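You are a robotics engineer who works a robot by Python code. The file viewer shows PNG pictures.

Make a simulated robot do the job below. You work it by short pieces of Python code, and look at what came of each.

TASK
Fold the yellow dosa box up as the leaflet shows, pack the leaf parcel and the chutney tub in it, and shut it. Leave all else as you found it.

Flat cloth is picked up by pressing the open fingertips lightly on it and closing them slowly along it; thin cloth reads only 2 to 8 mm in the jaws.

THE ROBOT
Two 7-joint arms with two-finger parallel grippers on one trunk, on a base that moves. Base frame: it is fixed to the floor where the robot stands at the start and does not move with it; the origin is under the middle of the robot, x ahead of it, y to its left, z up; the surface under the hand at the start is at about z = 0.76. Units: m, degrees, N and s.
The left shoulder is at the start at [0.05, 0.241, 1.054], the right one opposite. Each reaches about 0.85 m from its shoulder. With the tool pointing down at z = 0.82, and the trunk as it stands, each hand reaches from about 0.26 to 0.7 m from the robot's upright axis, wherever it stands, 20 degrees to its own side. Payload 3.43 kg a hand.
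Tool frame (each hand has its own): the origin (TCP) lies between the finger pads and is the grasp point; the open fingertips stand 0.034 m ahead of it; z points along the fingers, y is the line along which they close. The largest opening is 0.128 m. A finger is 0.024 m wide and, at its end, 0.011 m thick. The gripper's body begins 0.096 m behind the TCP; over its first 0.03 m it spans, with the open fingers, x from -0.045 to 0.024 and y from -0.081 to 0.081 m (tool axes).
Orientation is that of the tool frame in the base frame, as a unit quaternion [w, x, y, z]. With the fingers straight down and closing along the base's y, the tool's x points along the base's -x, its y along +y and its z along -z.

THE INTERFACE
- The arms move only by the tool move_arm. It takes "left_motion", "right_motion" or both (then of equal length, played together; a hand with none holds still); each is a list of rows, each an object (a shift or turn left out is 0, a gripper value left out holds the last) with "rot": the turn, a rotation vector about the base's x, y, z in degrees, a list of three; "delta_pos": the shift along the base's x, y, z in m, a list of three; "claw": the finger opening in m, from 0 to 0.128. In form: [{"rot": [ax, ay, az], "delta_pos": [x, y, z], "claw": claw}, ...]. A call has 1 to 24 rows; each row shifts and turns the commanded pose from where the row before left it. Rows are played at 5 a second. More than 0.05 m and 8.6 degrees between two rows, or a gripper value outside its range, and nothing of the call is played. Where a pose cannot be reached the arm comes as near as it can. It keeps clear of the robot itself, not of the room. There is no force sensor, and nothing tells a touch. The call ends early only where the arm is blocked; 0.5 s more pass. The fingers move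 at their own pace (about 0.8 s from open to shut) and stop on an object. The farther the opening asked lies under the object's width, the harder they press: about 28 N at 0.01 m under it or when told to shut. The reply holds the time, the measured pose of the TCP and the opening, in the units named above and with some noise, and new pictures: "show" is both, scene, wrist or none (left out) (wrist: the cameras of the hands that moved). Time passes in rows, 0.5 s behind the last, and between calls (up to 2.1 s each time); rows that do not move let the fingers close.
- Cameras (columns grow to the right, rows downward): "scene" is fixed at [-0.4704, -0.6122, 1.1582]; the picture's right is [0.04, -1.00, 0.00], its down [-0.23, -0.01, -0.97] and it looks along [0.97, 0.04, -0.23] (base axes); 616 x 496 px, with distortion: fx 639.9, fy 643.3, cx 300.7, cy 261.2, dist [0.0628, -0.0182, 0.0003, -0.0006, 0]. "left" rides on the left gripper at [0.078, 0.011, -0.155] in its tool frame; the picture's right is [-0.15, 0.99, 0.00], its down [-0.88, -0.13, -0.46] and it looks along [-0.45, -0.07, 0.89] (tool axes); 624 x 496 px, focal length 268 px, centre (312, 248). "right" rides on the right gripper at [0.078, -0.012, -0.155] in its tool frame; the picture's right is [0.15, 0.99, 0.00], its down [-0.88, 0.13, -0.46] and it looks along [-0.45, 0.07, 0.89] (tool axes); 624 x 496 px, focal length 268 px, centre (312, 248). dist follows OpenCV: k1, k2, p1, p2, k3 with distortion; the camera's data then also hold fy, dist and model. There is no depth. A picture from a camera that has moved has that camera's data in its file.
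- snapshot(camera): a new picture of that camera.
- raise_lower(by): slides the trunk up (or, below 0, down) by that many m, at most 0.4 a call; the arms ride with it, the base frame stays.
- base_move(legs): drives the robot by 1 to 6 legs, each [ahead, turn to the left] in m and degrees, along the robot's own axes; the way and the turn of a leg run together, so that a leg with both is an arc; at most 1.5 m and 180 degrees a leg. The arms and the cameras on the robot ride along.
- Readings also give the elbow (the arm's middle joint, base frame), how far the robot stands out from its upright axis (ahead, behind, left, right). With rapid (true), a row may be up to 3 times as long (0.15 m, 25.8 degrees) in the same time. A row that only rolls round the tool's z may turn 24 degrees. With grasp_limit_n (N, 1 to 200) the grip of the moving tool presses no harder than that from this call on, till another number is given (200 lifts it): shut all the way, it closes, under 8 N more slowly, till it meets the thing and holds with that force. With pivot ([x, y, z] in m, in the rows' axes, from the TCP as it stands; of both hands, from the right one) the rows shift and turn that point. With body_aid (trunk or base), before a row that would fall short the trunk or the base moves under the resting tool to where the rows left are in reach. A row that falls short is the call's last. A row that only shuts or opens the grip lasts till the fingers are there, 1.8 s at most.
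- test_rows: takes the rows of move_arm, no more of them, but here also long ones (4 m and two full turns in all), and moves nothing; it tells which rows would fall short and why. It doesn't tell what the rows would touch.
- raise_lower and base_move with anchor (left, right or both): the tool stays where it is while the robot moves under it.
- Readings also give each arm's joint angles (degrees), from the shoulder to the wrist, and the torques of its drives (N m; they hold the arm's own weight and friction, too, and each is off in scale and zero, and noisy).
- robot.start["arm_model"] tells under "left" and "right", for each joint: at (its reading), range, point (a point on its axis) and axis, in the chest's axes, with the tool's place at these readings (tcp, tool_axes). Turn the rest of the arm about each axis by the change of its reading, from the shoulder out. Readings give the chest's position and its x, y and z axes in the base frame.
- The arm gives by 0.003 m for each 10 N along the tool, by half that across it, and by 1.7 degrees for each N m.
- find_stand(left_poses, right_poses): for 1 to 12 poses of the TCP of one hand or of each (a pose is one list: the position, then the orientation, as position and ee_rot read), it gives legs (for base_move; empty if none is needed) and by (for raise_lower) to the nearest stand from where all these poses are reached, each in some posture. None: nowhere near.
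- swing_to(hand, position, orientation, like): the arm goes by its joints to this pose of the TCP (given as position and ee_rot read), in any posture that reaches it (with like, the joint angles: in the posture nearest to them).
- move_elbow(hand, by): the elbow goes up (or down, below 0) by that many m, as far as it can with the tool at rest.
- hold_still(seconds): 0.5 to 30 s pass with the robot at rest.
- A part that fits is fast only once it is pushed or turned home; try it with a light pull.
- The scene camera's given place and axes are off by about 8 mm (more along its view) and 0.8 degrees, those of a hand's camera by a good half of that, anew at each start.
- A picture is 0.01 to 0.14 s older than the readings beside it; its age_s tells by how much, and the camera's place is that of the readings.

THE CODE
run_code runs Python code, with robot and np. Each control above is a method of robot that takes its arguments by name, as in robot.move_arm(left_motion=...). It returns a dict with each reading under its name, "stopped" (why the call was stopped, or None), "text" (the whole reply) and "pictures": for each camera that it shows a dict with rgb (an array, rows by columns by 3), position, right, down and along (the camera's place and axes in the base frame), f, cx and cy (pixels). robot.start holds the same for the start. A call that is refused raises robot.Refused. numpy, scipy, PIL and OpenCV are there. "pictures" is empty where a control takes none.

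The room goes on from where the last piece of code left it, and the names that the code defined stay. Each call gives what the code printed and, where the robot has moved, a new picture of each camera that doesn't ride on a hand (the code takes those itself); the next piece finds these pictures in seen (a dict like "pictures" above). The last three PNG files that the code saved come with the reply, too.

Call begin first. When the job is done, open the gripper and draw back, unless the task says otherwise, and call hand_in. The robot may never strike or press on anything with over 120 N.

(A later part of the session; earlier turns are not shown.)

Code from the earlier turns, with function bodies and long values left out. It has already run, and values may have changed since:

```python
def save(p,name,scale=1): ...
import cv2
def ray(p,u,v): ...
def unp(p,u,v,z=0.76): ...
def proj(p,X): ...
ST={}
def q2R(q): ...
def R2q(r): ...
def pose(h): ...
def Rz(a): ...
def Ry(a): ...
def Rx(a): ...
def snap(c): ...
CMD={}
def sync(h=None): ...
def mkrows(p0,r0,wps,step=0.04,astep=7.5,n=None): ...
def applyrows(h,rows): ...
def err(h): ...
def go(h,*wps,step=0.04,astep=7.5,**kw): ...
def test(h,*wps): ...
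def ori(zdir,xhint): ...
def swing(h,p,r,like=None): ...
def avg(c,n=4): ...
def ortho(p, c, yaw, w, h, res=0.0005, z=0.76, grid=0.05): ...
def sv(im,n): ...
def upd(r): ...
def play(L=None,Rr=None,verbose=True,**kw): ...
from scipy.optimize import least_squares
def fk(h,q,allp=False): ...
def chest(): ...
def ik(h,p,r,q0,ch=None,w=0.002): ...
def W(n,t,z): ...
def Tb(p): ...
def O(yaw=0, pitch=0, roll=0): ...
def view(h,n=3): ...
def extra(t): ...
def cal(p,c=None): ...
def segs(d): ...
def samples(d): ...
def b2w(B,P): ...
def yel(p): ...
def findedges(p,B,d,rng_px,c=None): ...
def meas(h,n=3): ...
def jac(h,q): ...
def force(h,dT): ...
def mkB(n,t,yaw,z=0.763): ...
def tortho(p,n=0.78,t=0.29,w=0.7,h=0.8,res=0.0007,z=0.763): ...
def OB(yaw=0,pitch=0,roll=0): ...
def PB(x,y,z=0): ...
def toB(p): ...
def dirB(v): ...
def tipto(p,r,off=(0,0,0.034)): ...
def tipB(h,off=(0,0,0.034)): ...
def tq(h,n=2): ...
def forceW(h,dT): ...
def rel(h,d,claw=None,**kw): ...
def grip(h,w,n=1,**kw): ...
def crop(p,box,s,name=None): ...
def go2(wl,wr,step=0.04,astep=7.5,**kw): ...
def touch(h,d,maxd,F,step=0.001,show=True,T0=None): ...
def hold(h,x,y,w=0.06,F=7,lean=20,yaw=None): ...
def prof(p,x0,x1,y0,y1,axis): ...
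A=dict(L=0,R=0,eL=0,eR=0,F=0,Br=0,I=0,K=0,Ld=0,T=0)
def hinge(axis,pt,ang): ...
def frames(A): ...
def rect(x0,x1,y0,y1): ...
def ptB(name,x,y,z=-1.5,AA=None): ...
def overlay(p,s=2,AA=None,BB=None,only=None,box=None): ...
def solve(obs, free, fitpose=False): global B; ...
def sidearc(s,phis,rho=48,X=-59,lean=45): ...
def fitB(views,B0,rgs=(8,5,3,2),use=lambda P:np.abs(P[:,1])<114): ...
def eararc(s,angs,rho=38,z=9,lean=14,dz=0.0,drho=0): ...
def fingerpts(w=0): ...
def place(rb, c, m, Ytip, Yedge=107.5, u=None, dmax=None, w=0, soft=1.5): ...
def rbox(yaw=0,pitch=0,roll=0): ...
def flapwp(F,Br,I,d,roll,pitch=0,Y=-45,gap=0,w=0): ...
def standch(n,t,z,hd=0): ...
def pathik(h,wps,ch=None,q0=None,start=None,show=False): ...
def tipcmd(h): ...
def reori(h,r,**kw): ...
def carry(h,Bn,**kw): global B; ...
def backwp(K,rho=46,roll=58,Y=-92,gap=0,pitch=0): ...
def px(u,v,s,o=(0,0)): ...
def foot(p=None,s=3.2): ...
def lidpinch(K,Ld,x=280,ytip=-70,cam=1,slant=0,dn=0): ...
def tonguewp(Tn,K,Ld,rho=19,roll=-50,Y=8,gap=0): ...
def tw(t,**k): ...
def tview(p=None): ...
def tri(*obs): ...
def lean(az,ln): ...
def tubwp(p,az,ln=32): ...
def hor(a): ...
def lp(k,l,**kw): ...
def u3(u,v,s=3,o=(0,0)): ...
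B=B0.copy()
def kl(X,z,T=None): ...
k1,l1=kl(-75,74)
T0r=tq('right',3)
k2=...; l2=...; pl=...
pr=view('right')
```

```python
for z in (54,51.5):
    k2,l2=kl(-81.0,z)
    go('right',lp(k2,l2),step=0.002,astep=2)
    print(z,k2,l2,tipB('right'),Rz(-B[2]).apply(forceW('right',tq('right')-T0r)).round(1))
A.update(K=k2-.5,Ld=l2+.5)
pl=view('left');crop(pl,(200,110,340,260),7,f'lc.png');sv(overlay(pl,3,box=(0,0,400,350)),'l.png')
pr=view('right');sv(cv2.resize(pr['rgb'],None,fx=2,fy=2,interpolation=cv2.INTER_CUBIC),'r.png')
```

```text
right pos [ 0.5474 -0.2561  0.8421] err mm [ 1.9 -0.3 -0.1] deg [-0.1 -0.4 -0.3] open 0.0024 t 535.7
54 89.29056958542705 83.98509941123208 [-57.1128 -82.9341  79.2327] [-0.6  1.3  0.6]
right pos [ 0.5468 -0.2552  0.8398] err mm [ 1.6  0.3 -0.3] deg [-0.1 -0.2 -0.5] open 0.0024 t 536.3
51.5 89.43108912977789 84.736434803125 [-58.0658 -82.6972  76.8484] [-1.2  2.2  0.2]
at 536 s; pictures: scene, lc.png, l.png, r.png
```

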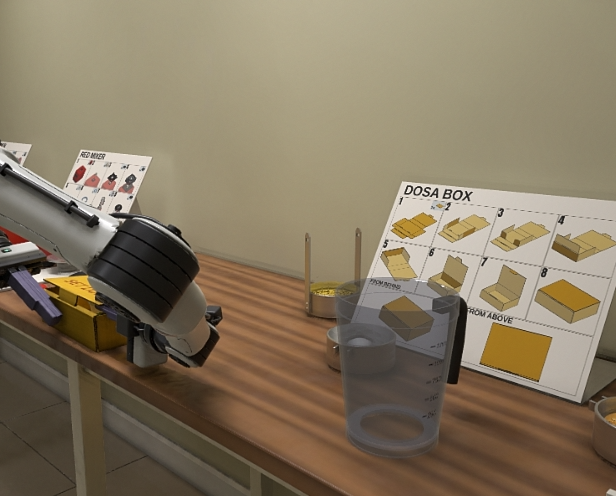

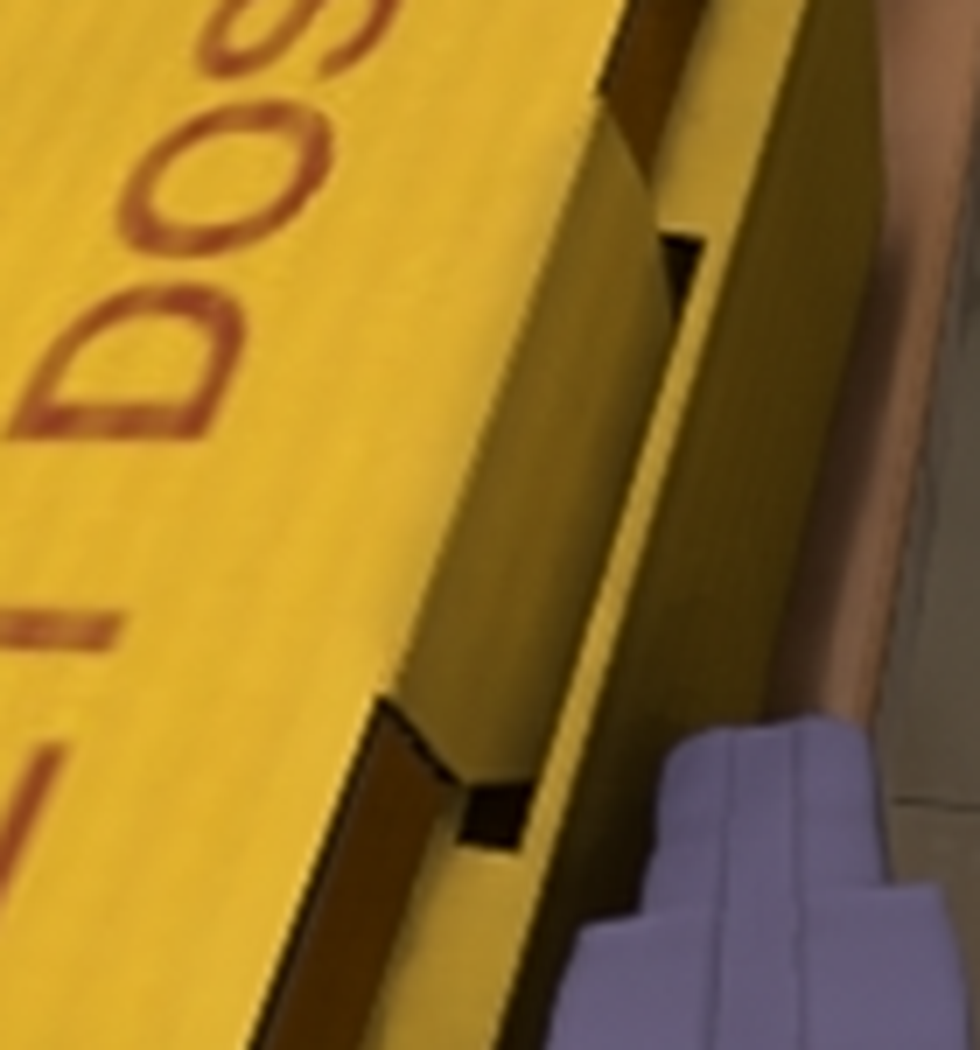

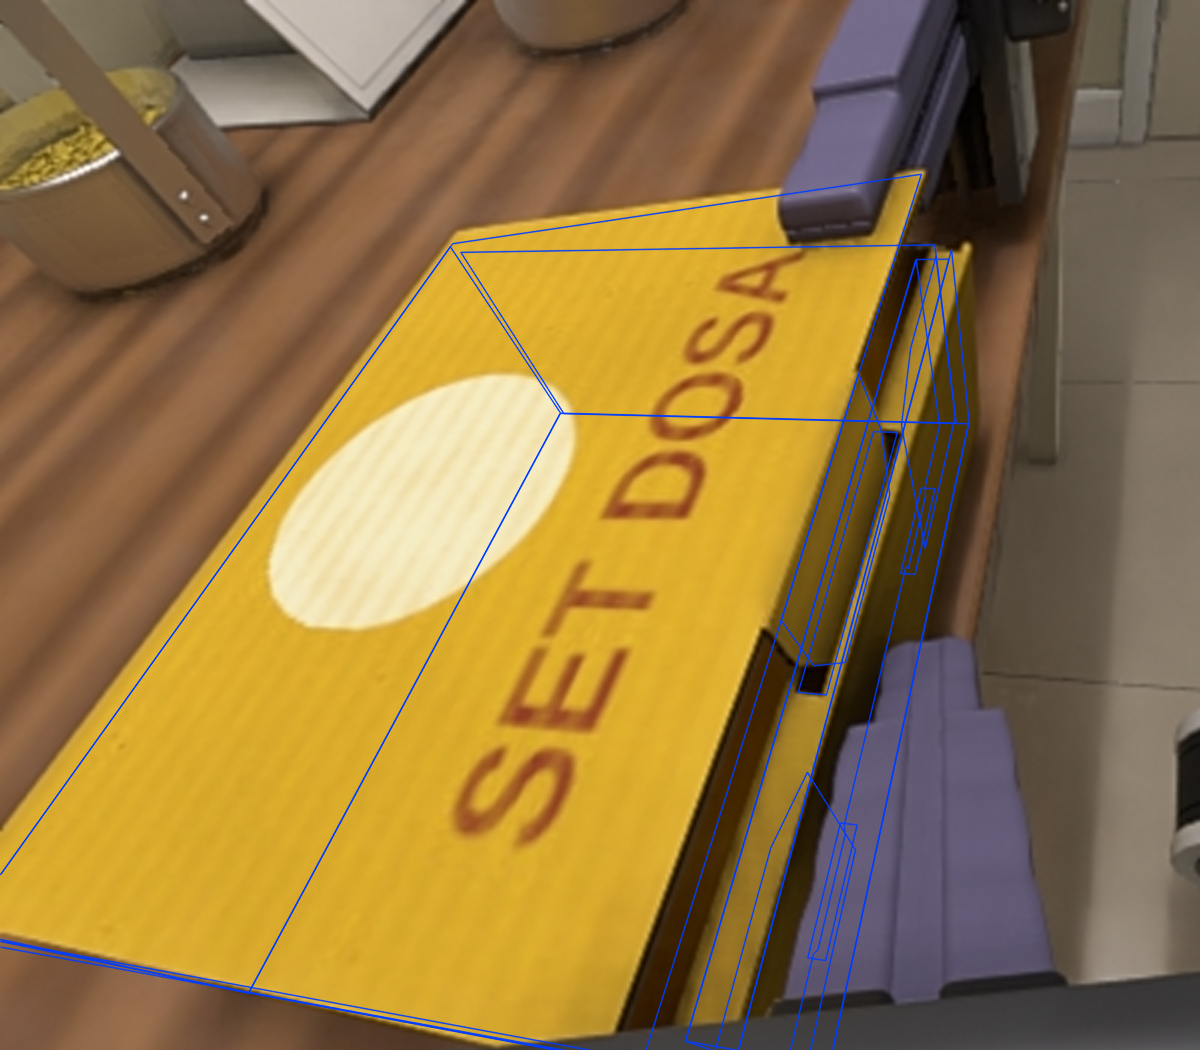

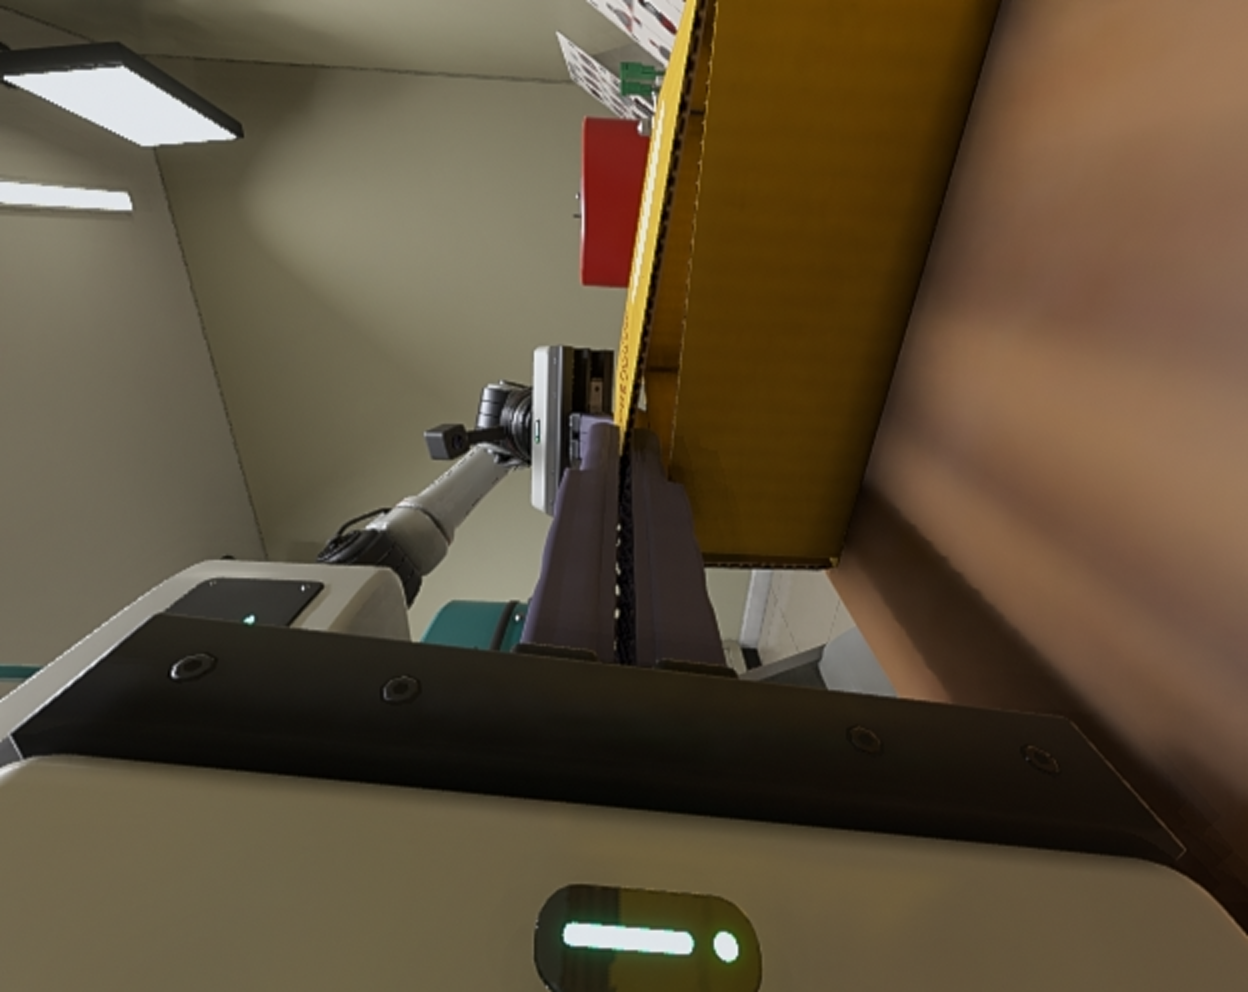

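```python
upd(robot.hold_still(seconds=20))
r2=Rz(B[2])*Rz(20)*rbox(90,0,-42)
def corners(r):
    rb=Rz(-B[2])*r
    return np.array([rb.apply([x,y,0]) for x in(-12,12) for y in(-11,11)])
print(corners(r2).round(1))
r1=CMD['left'][1]
w=[(tipto(PB(-108,15,27),r1),r1),(tipto(PB(-108,22,105),r2),r2),(tipto(PB(-58,8,105),r2),r2)]
print(test('left',*w))
rel('left',[-8,0,0],step=0.002)
pl=view('left');crop(pl,(170,110,340,260),6,f'lc.png')
print(tipB('right'),Rz(-B[2]).apply(forceW('right',tq('right')-T0r)).round(1))
```

```text
[[  7.3  12.1  -8. ]
 [-13.4   4.6  -8. ]
 [ 13.4  -4.6   8. ]
 [ -7.3 -12.1   8. ]]
left hand would fall short: row 2, 3 (row 2: joint 4 at its end (1 is at the shoulder); short by 0.068 m and 11.0 degrees; another posture of the arm reaches the last pose; with body_aid the robot looks for a place from which the rows are in reach)
left pos [ 0.6172 -0.1052  0.8091] err mm [-0.8 -1.3 -0.4] deg [ 0.1 -0.1  0.2] open 0.0 t 557.4
[-58.1213 -83.1209  76.6326] [-1.9  0.3  0.9]
at 557 s; pictures: scene, lc.png
```

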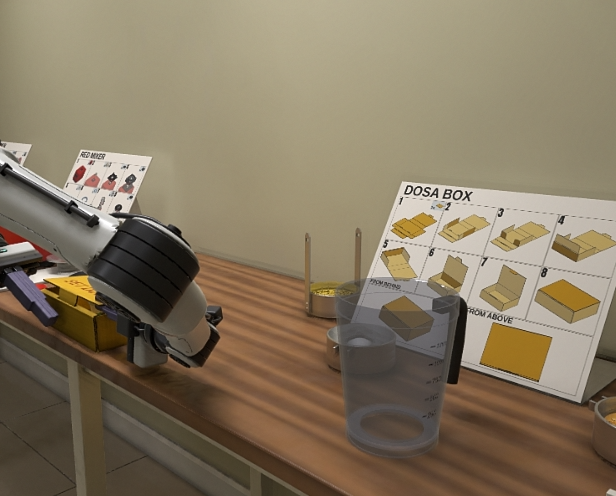

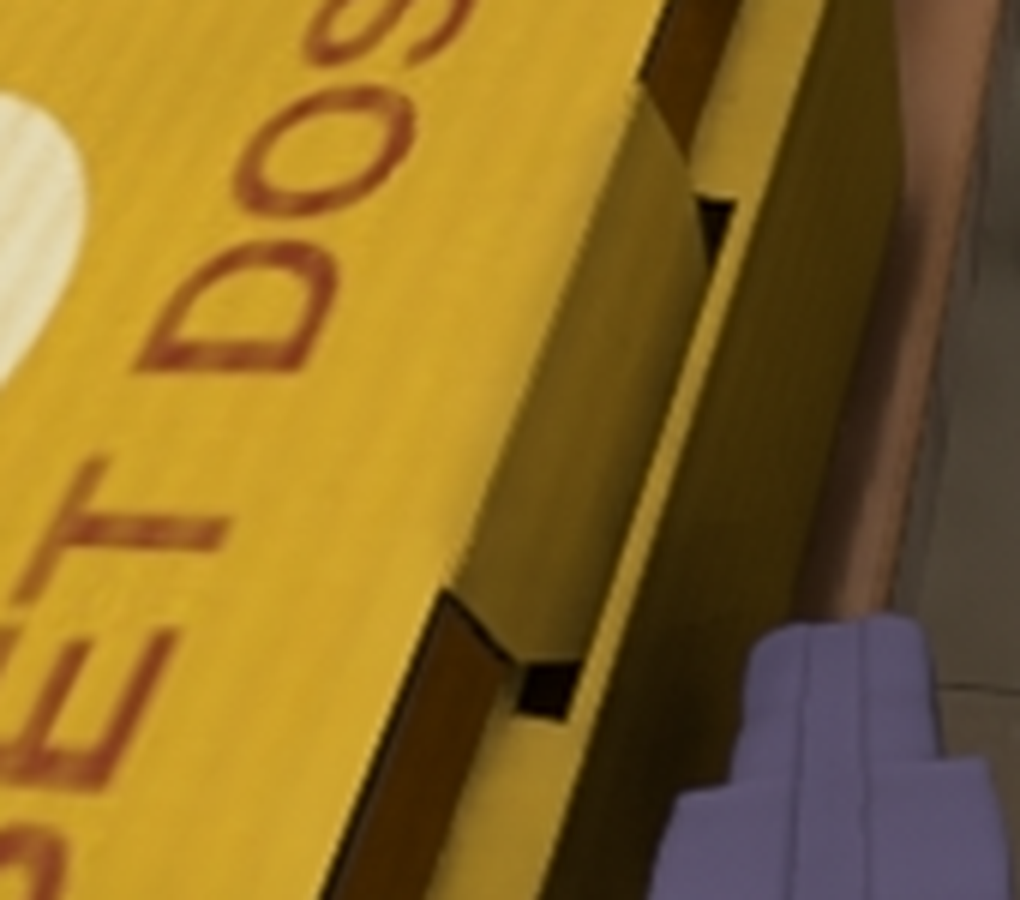

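```python
print(ST['left_joint angles'],ST['chest position'])
for yaw in (10,0,-15):
  for roll in (-55,-65,-72):
    for Y in (10,-15):
        r2=Rz(B[2])*Rz(yaw)*rbox(90,0,roll)
        r3=Rz(B[2])*Rz(max(yaw,10))*rbox(90,0,roll)
        w=[(tipto(PB(-112,Y,40),r3),r3),(tipto(PB(-110,Y,100),r3),r3),(tipto(PB(-58,Y,100),r2),r2),(tipto(PB(-58,Y,72),r2),r2)]
        print(yaw,roll,Y,str(test('left',*w))[:130])
```

```text
[28.4, 66.7, -68.6, 139.8, -123.7, 29.3, -10.3] [0.3722, 0.0441, 1.1092]
10 -55 10 left hand would fall short: row 2 (row 2: joint 4 at its end (1 is at the shoulder); short by 0.02 m and 0.0 degrees; another post
10 -55 -15 left hand would fall short: row 2 (row 2: joint 4 at its end (1 is at the shoulder); short by 0.019 m and 0.0 degrees; another pos
10 -65 10 every row is in reach
10 -65 -15 every row is in reach
10 -72 10 every row is in reach
10 -72 -15 every row is in reach
0 -55 10 left hand would fall short: row 2 (row 2: joint 4 at its end (1 is at the shoulder); short by 0.02 m and 0.0 degrees; another post
0 -55 -15 left hand would fall short: row 2 (row 2: joint 4 at its end (1 is at the shoulder); short by 0.019 m and 0.0 degrees; another pos
0 -65 10 every row is in reach
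0 -65 -15 every row is in reach
0 -72 10 every row is in reach
0 -72 -15 every row is in reach
-15 -55 10 left hand would fall short: row 2 (row 2: joint 4 at its end (1 is at the shoulder); short by 0.02 m and 0.0 degrees; another post
-15 -55 -15 left hand would fall short: row 2 (row 2: joint 4 at its end (1 is at the shoulder); short by 0.019 m and 0.0 degrees; another pos
-15 -65 10 every row is in reach
-15 -65 -15 every row is in reach
-15 -72 10 every row is in reach
-15 -72 -15 every row is in reach
at 557 s; pictures: scene
```

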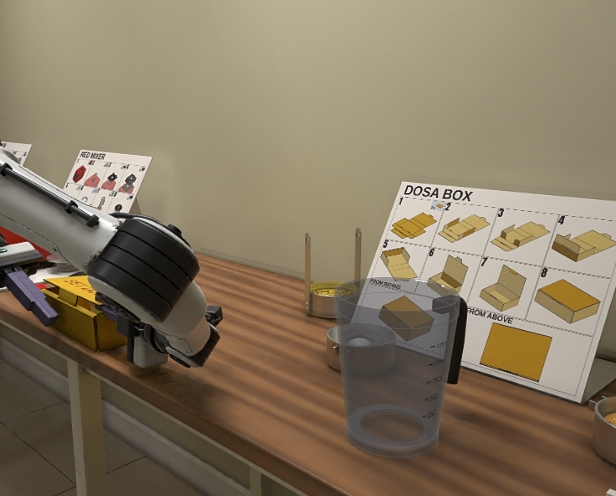

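```python
r2=Rz(B[2])*Rz(12)*rbox(90,0,-65)
w=[(tipto(PB(-112,14,55),r2),r2),(tipto(PB(-110,8,100),r2),r2),(tipto(PB(-58,5,100),r2),r2)]
print(test('left',*w))
go('left',*w,step=0.015,astep=4)
print(tipB('left'),corners(r2).round(1),ST['left_joint angles'],ST['chest position'])
print(tipB('right'),Rz(-B[2]).apply(forceW('right',tq('right')-T0r)).round(1))
pl=view('left');sv(overlay(pl,2),'l.png')
pr=view('right');sv(cv2.resize(pr['rgb'],None,fx=2,fy=2,interpolation=cv2.INTER_CUBIC),'r.png')
```

```text
every row is in reach
left pos [ 0.6459 -0.1411  0.8784] err mm [-1.3  0.   1. ] deg [0.2 0.  0.3] open 0.0 t 560.0
[-58.8252   4.1929 100.9466] [[  9.7   7.2 -10.9]
 [-11.8   2.7 -10.9]
 [ 11.8  -2.7  10.9]
 [ -9.7  -7.2  10.9]] [42.7, 68.0, -70.2, 135.0, -87.2, 23.4, -35.5] [0.3727, 0.0441, 1.1103]
[-58.1247 -83.2623  76.6326] [-1.8 -0.3  1.3]
at 560 s; pictures: scene, l.png, r.png
```

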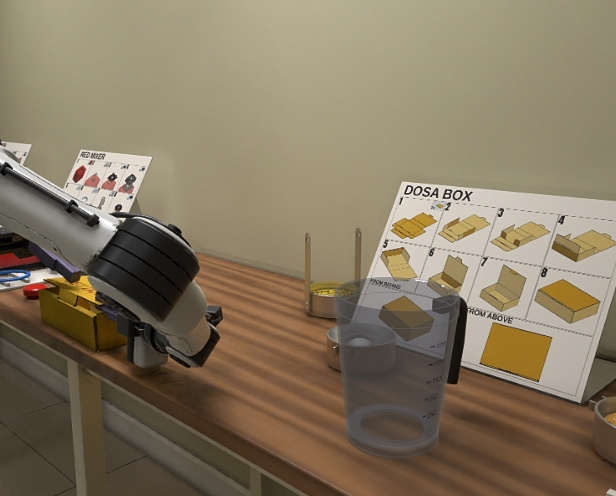

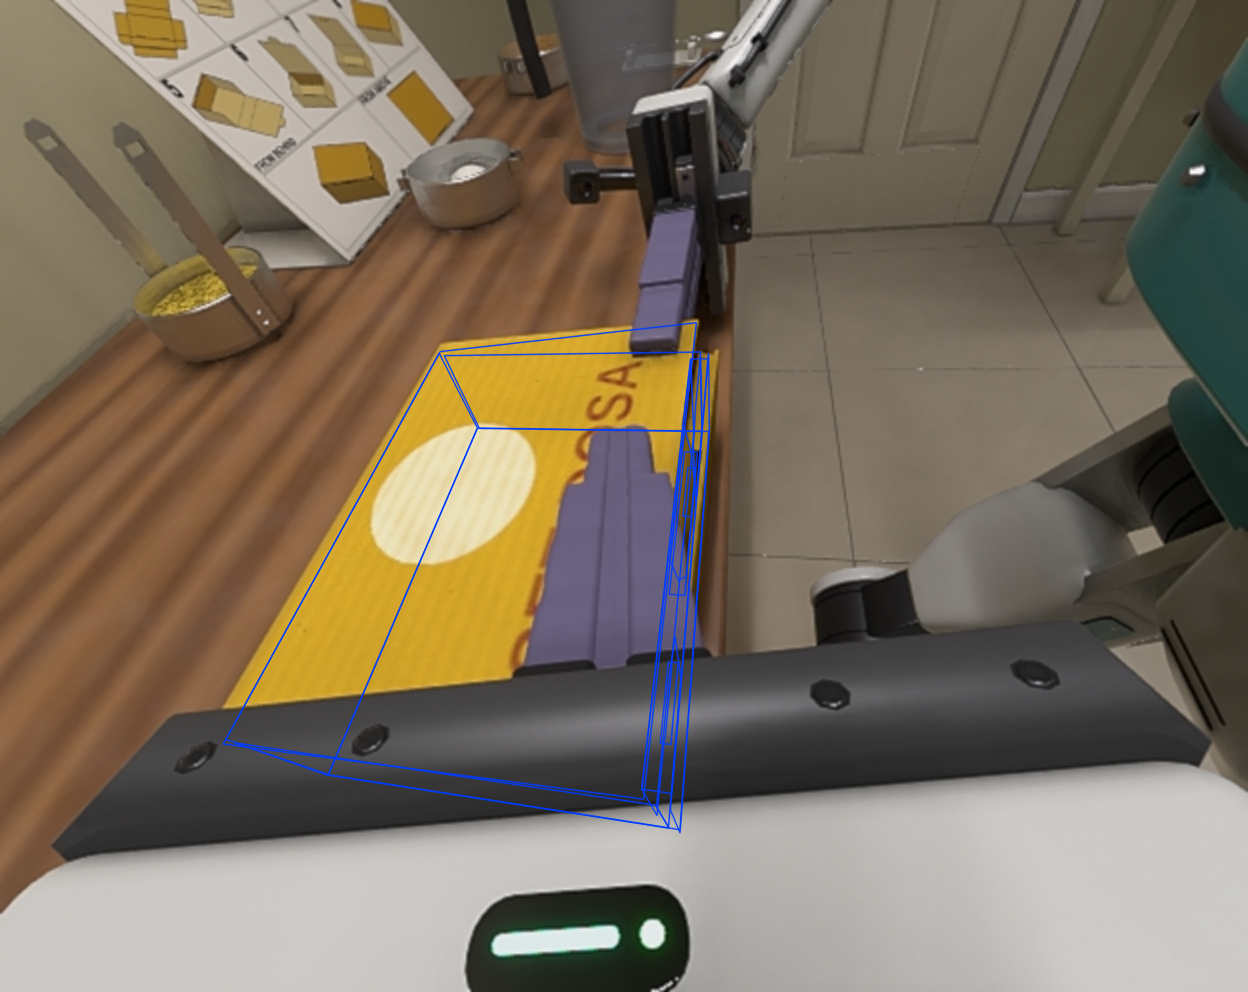

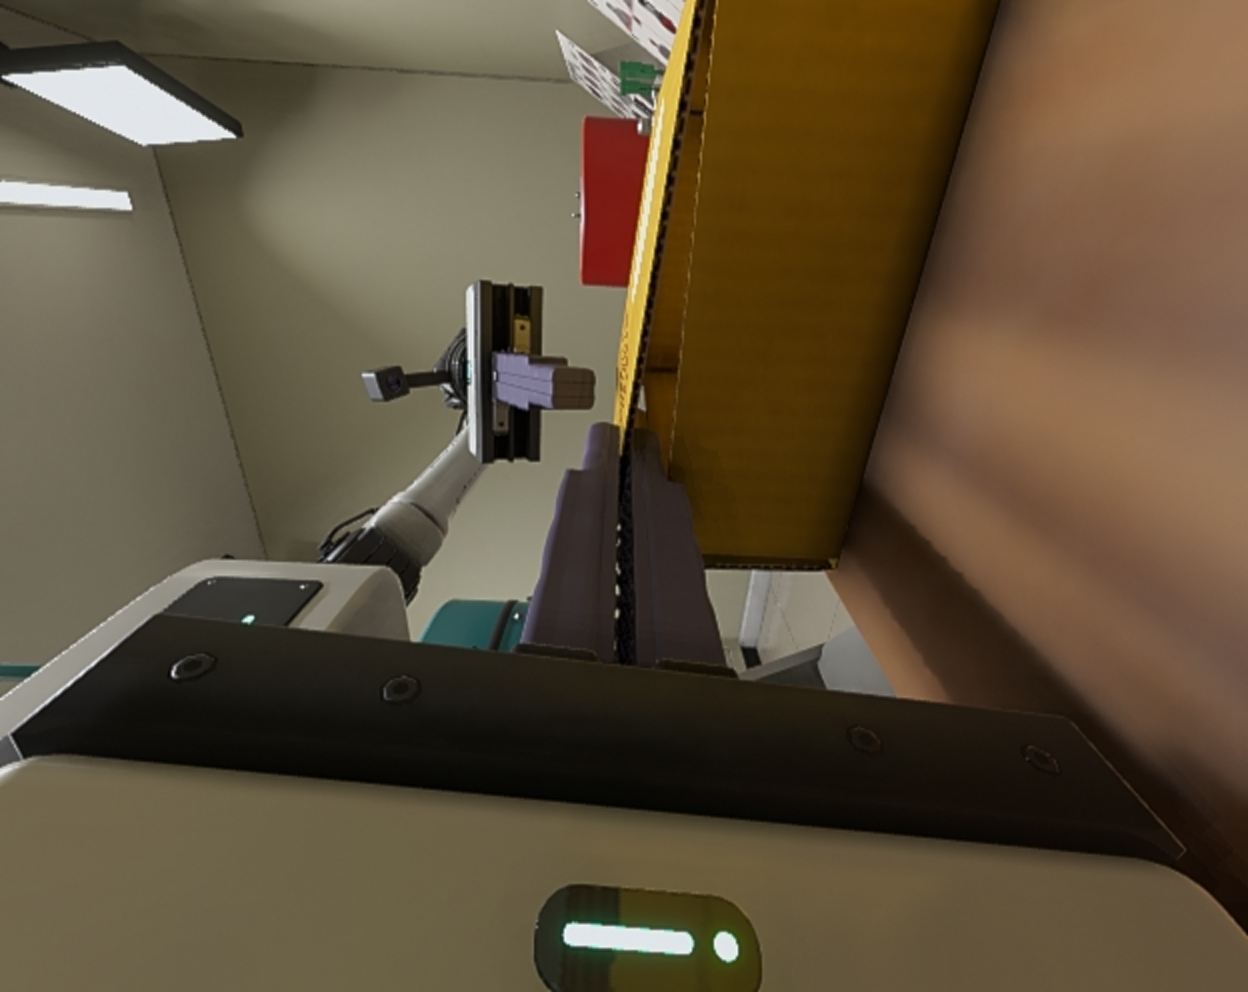

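```python
rel('left',[0,0,-8],step=0.004)
print(tipB('left'))
ok,T0l=touch('left',[0,0,-1],0.005,1.5,show=2)
pr=view('right');crop(pr,(250,140,390,260),7,'r.png')
print(tipB('right'),Rz(-B[2]).apply(forceW('right',tq('right')-T0r)).round(1))
```

```text
left pos [ 0.6461 -0.1425  0.8702] err mm [-1.1 -1.4  0.8] deg [ 0.2 -0.1  0.3] open 0.0 t 560.7
[-57.6914   3.3445  92.7013]
   0 tip [-58.4   3.7  89.5] lag -1.5 F [-0.  -0.2  0.6]
   1 tip [-58.4   3.3  90. ] lag 0.0 F [-0.  -0.4  0.8]
   2 tip [-57.5   4.2  89.7] lag 0.7 F [ 1.2 -2.6 -0.6]
   3 tip [-57.8   4.5  89.3] lag 1.3 F [ 0.6 -0.6  1.8]
left touch: tip [-57.8   4.5  89.3] lag 1.3 F [ 0.6 -0.6  1.8]
[-58.0793 -83.2627  76.3484] [-2.2 -0.8  0.9]
at 563 s; pictures: scene, r.png
```

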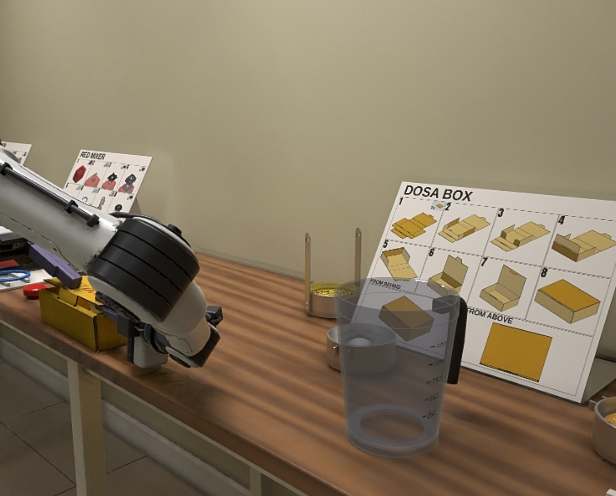

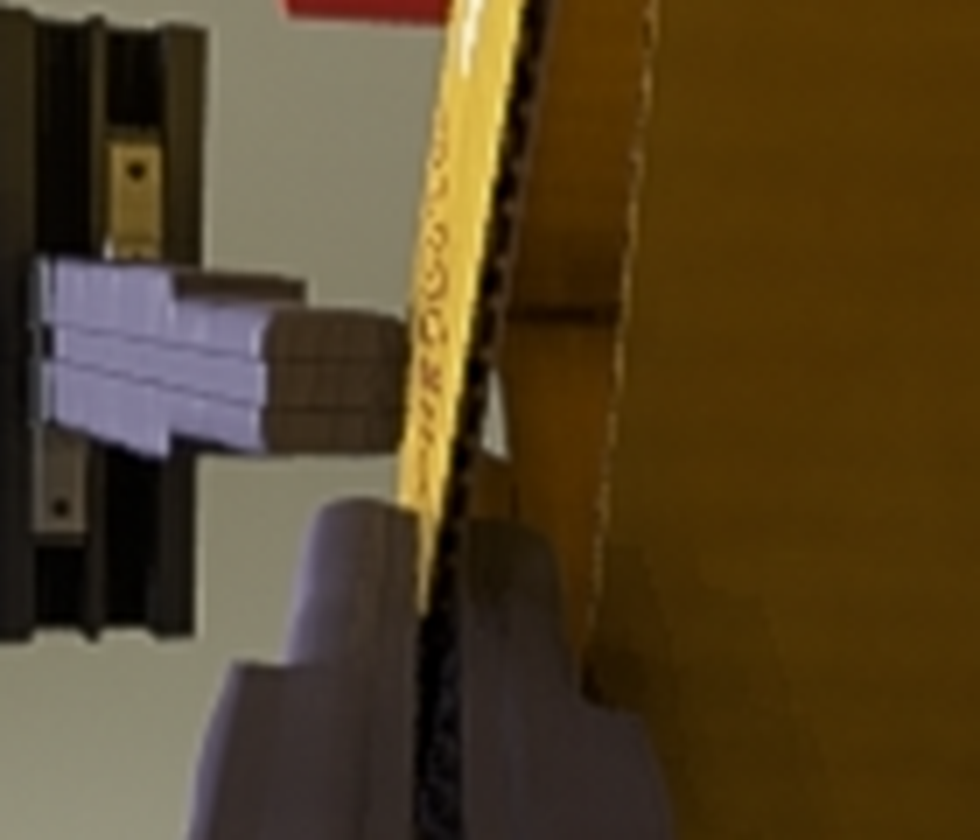

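```python
grip('right',0.007)
pr=view('right');crop(pr,(250,140,390,260),6,'r0.png')
print(tipB('right'),tipB('left'))
rel('right',[0,-12,0],step=0.003)
pr=view('right');crop(pr,(250,140,390,260),6,'r1.png')
print(tipB('right'),tipB('left'),Rz(-B[2]).apply(forceW('right',tq('right')-T0r)).round(1))
pl=view('left');sv(overlay(pl,3,box=(100,100,420,350)),'l.png')
```

```text
right pos [ 0.5471 -0.2558  0.8408] err mm [ 1.9 -0.3  0.7] deg [ 0.2 -0.1  0. ] open 0.0094 t 564.0
[-57.7068 -82.9236  77.9421] [-58.1777   4.5933  89.1008]
right pos [ 0.5364 -0.2662  0.8399] err mm [-0.6 -2.  -0.2] deg [ 0.3 -0.1 -0.1] open 0.0072 t 565.5
[-58.2388 -97.8343  77.0405] [-58.1087   4.5209  89.0008] [-1.2  3.7  0.5]
at 566 s; pictures: scene, r0.png, r1.png, l.png
```

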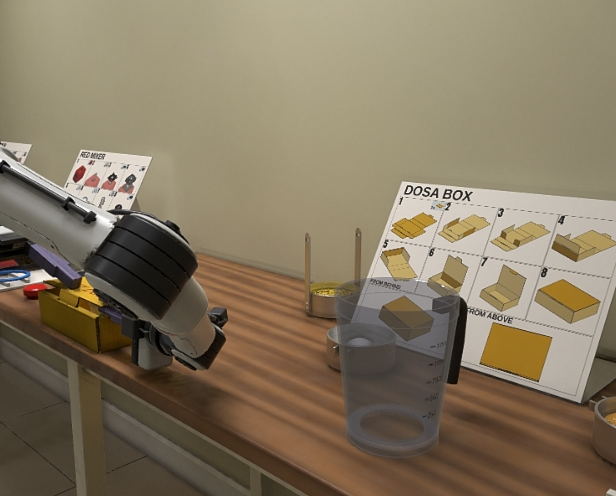

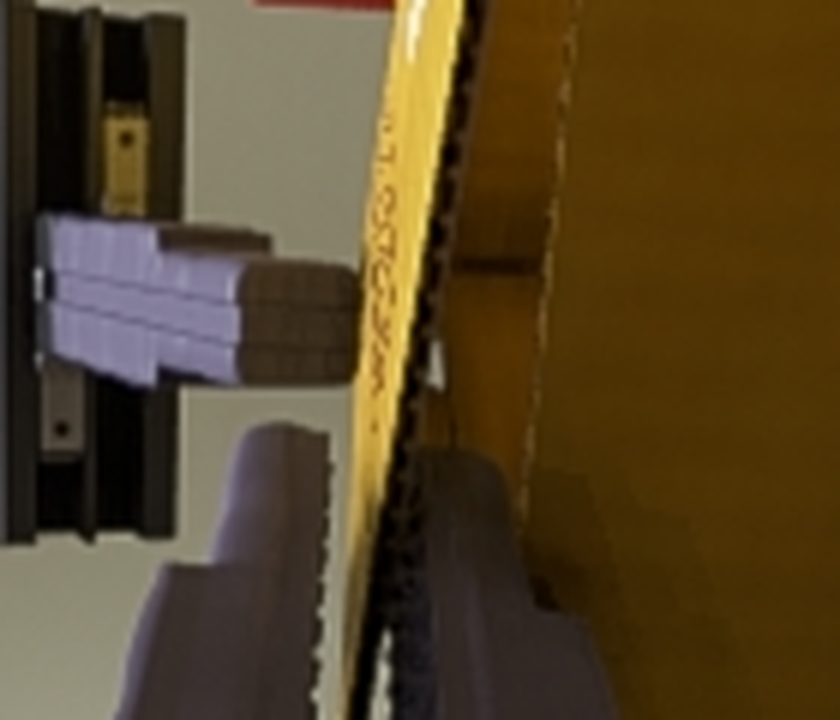

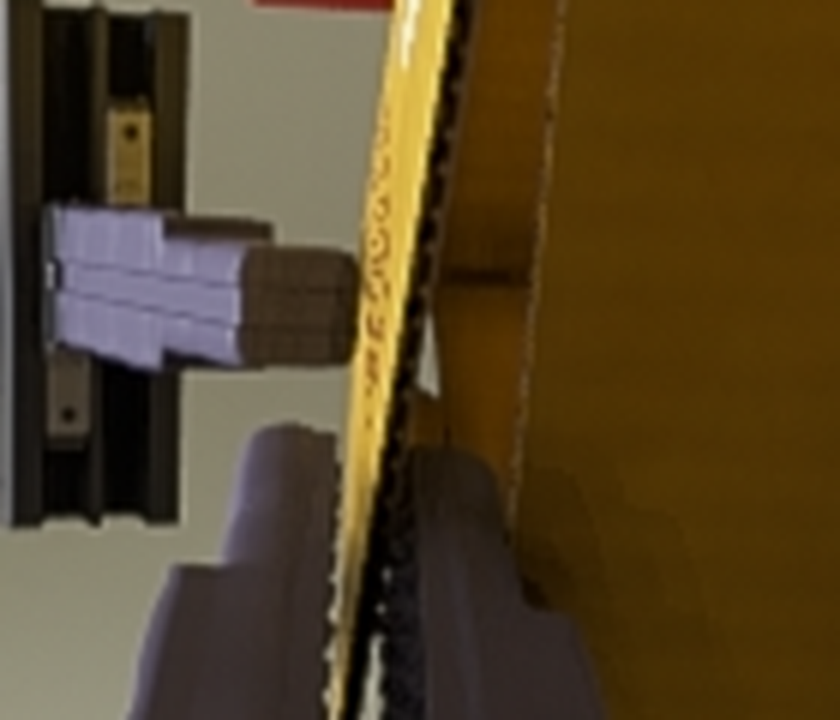

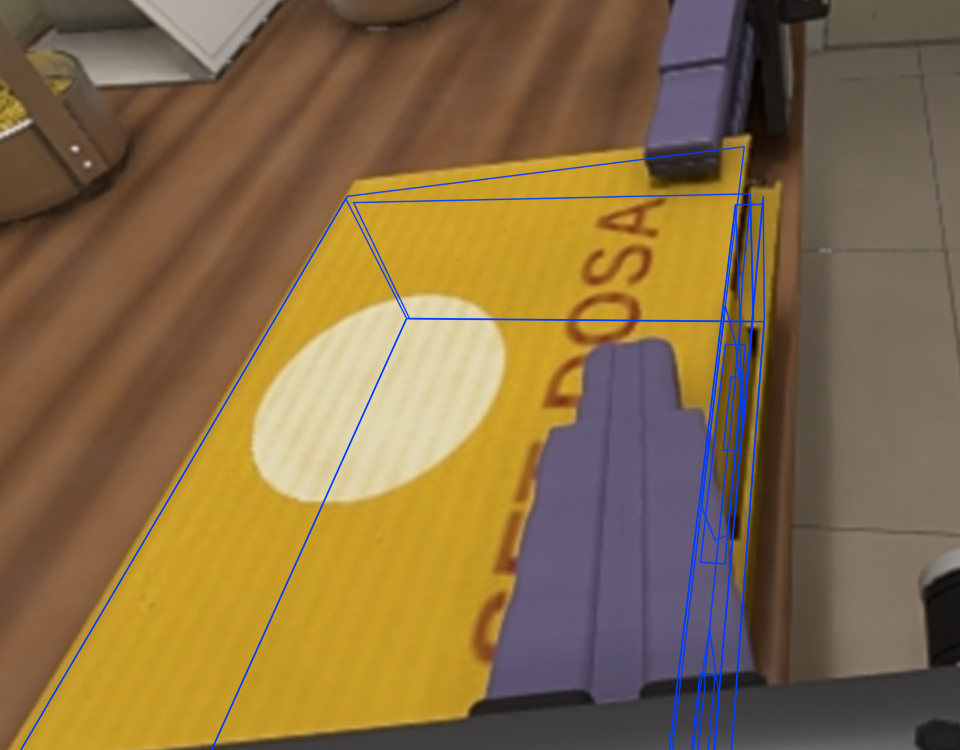

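```python
rel('right',[0,0,1.0])
for i in range(3):
    rel('right',[0,-9,0],step=0.003)
    print(tipB('right'),tipB('left'),Rz(-B[2]).apply(forceW('right',tq('right')-T0r)).round(1))
pr=view('right');sv(cv2.resize(pr['rgb'],None,fx=2,fy=2,interpolation=cv2.INTER_CUBIC),'r.png')
pl=view('left');sv(overlay(pl,3,box=(100,100,420,350)),'l.png')
```

```text
right pos [ 0.5368 -0.2642  0.8394] err mm [-0.2  0.  -1.7] deg [ 0.3 -0.1 -0.1] open 0.0076 t 566.1
right pos [ 0.5302 -0.2699  0.8403] err mm [-0.6  0.8 -0.8] deg [ 0.1 -0.2 -0.2] open 0.0076 t 567.1
[ -60.1023 -104.7906   77.4279] [-57.9674   4.5175  89.0008] [-1.9  2.   0.8]
right pos [ 0.5251 -0.277   0.8417] err mm [0.6 0.2 0.6] deg [ 0.1 -0.2 -0. ] open 0.0077 t 568.1
[ -58.9832 -113.4484   78.8324] [-57.9674   4.5175  89.1008] [-2.6  2.6  0.1]
right pos [ 0.5186 -0.2867  0.8404] err mm [ 0.3 -3.  -0.7] deg [ 0.1 -0.1 -0.1] open 0.0076 t 568.9
[ -56.9503 -124.9542   77.5123] [-57.9674   4.5175  89.0008] [-1.5  3.6  0.5]
at 569 s; pictures: scene, r.png, l.png
```

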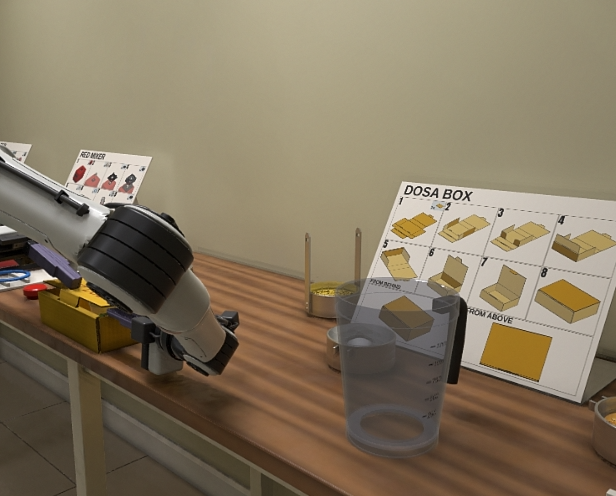

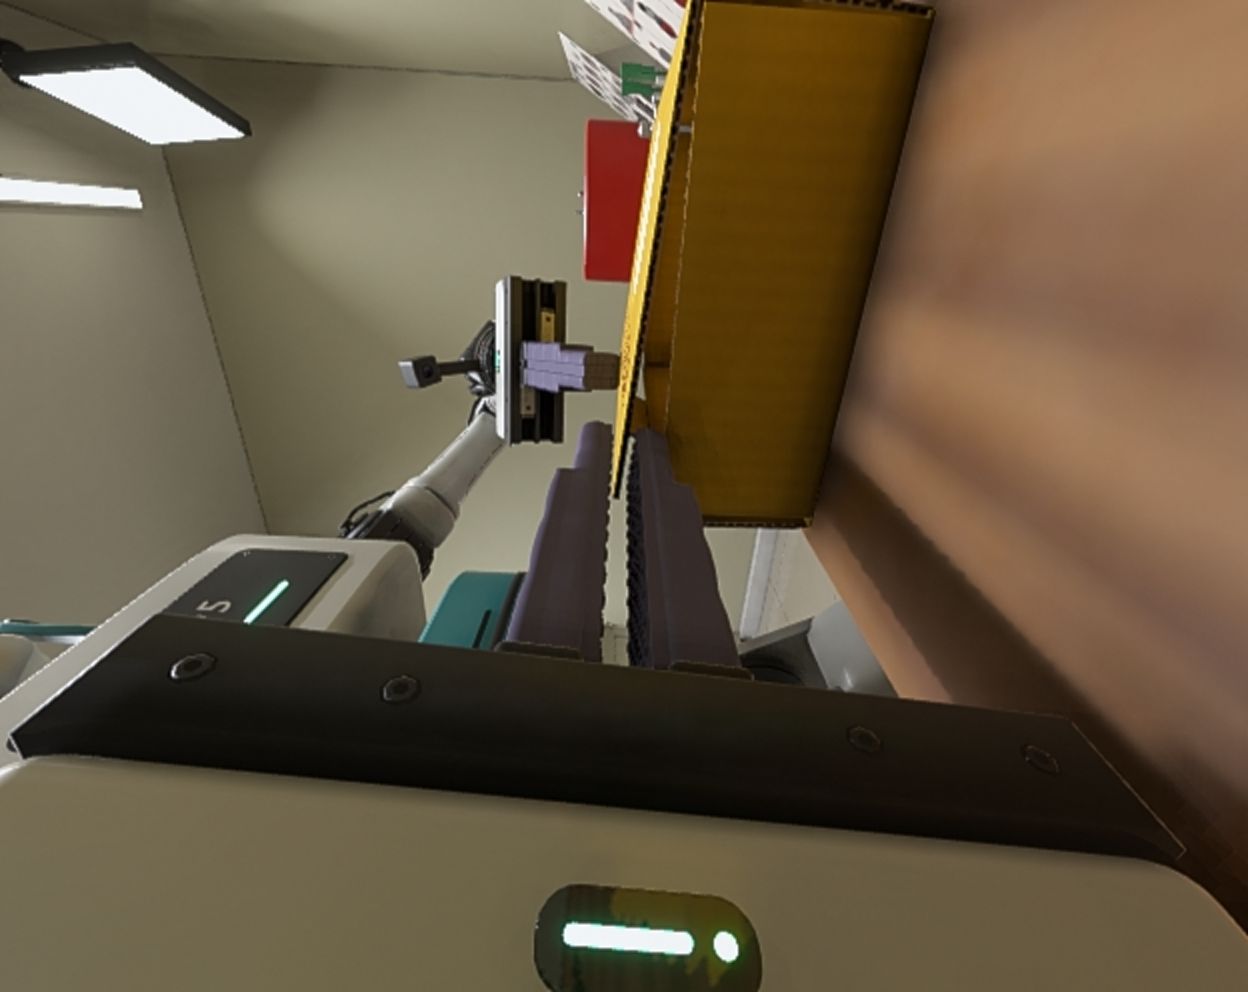

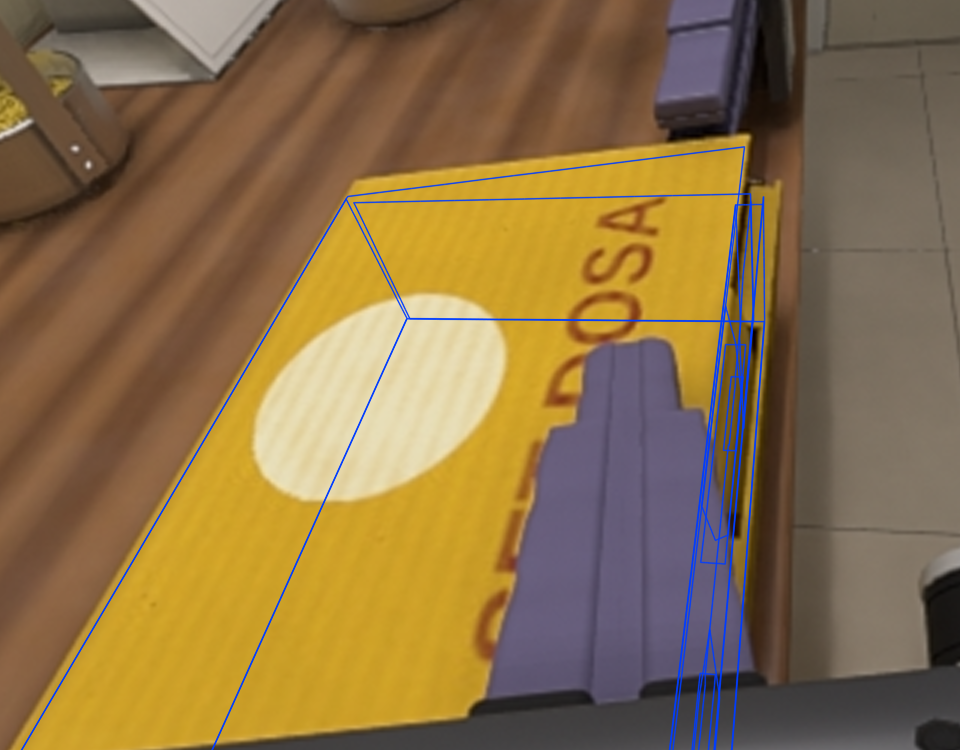

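```python
rel('right',[0,-10,0],step=0.005);rel('right',[10,-20,5],step=0.01)
T0l=tq('left',3)
for i in range(4):
    rel('left',[-0.7,0,-2],verbose=False)
    print(tipB('left').round(1),err('left')[0].round(1),Rz(-B[2]).apply(forceW('left',tq('left')-T0l)).round(1))
pr=view('right');sv(cv2.resize(pr['rgb'],None,fx=2,fy=2,interpolation=cv2.INTER_CUBIC),'r.png')
pl=view('left');crop(pl,(220,120,400,320),5,'l.png')
```

```text
right pos [ 0.5108 -0.2917  0.8394] err mm [-0.6 -0.7 -1.7] deg [ 0.1 -0.2 -0. ] open 0.0076 t 569.7
right pos [ 0.5052 -0.3116  0.8468] err mm [0.3 0.8 0.7] deg [ 0.1 -0.2 -0. ] open 0.0076 t 570.7
[-58.9   4.6  88.8] [-0.6  0.   2.7] [ 2.3 -2.1  3. ]
[-59.1   4.7  88.5] [-0.2 -0.2  4.3] [1.1 0.9 7.1]
[-60.4   3.9  83.5] [-1.2 -0.4  1.4] [0.2 1.  2.9]
[-59.8   3.1  79.7] [-0.7 -2.  -0.4] [0.3 1.2 2.3]
at 573 s; pictures: scene, r.png, l.png
```

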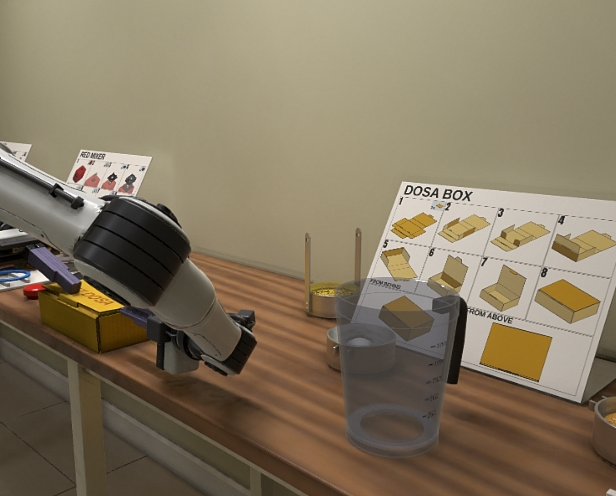

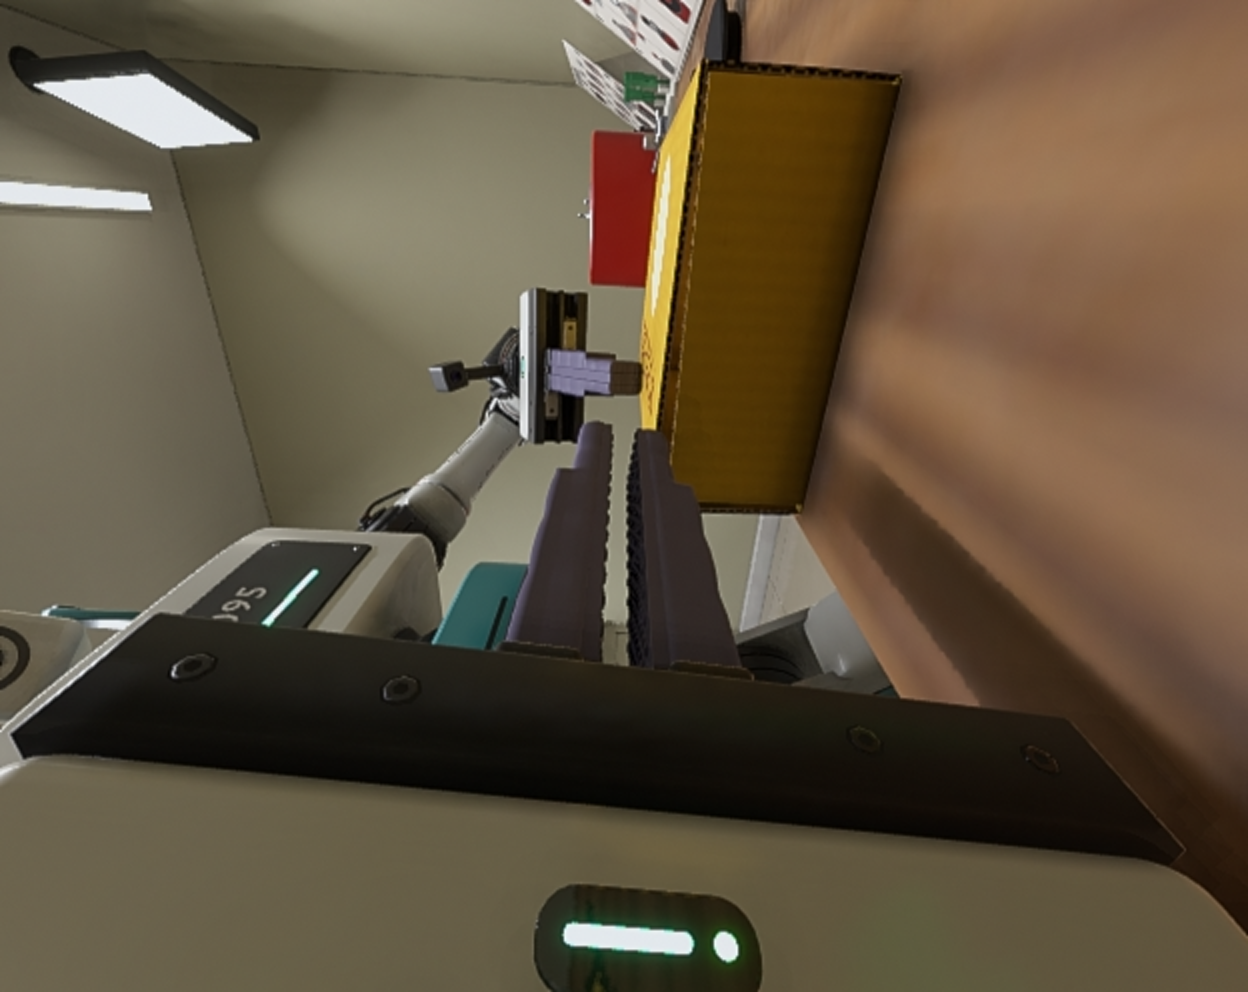

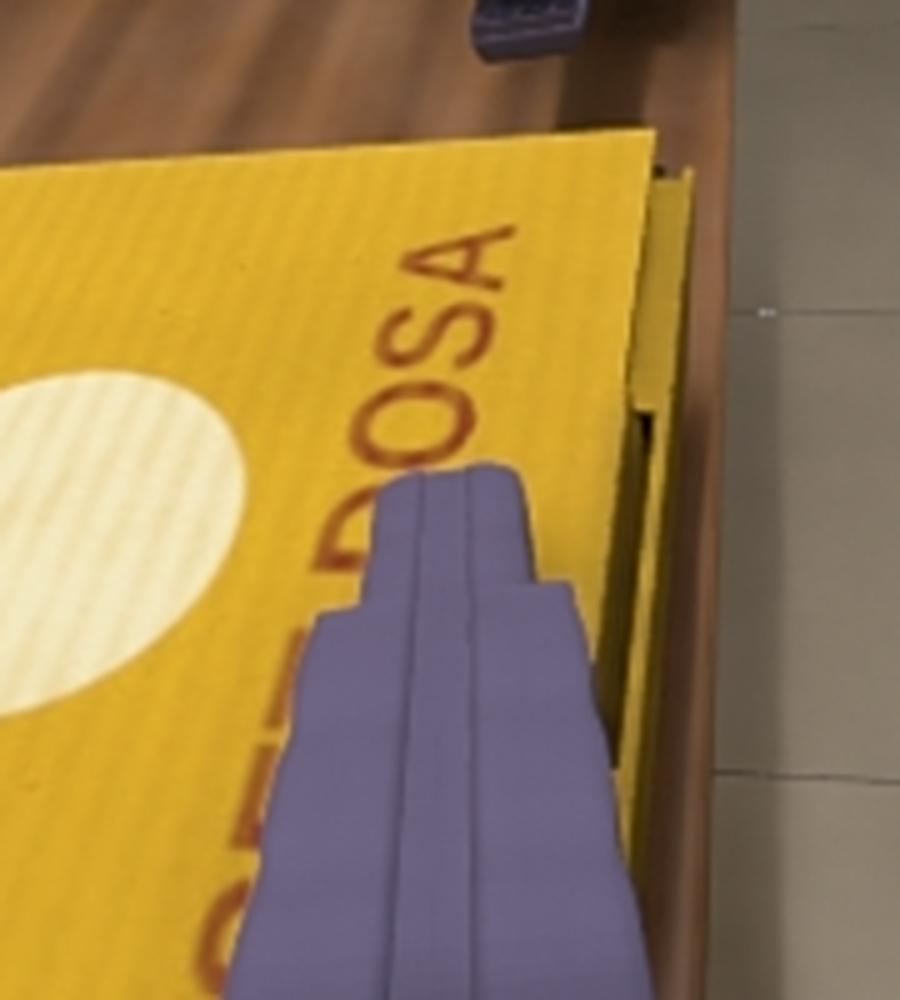

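```python
for i in range(9):
    rel('left',[-0.3,0,-1.3],verbose=False)
    f=Rz(-B[2]).apply(forceW('left',tq('left')-T0l))
    print(tipB('left').round(1),err('left')[0].round(1),f.round(1))
    if f[2]>10: break
pr=view('right');sv(cv2.resize(pr['rgb'],None,fx=2,fy=2,interpolation=cv2.INTER_CUBIC),'r.png')
pl=view('left');crop(pl,(220,120,400,320),5,'l.png')
```

```text
[-61.5   2.9  78.4] [-1.9 -1.1 -0.3] [0.4 0.2 2.7]
[-61.    3.1  78.2] [-1.2 -1.4  0.7] [ 1.  -0.3  4.3]
[-62.1   4.2  78.2] [-1.1 -0.   1.8] [ 2.9 -1.7  6.2]
[-62.3   4.   78.1] [-1.1 -0.2  3.1] [ 1.9 -0.6  5.9]
[-62.6   4.   77.8] [-1.  -0.3  3.9] [ 2.  -0.2  9.9]
[-63.9   2.4  76. ] [-2.9 -0.8  3.5] [ 3.  -0.2  9.2]
[-63.9   2.4  75.9] [-2.6 -1.   4.6] [ 2.  -0.2  9.2]
[-63.9   2.3  75.6] [-2.4 -1.3  5.6] [ 1.8  1.2 11.9]
at 577 s; pictures: scene, r.png, l.png
```

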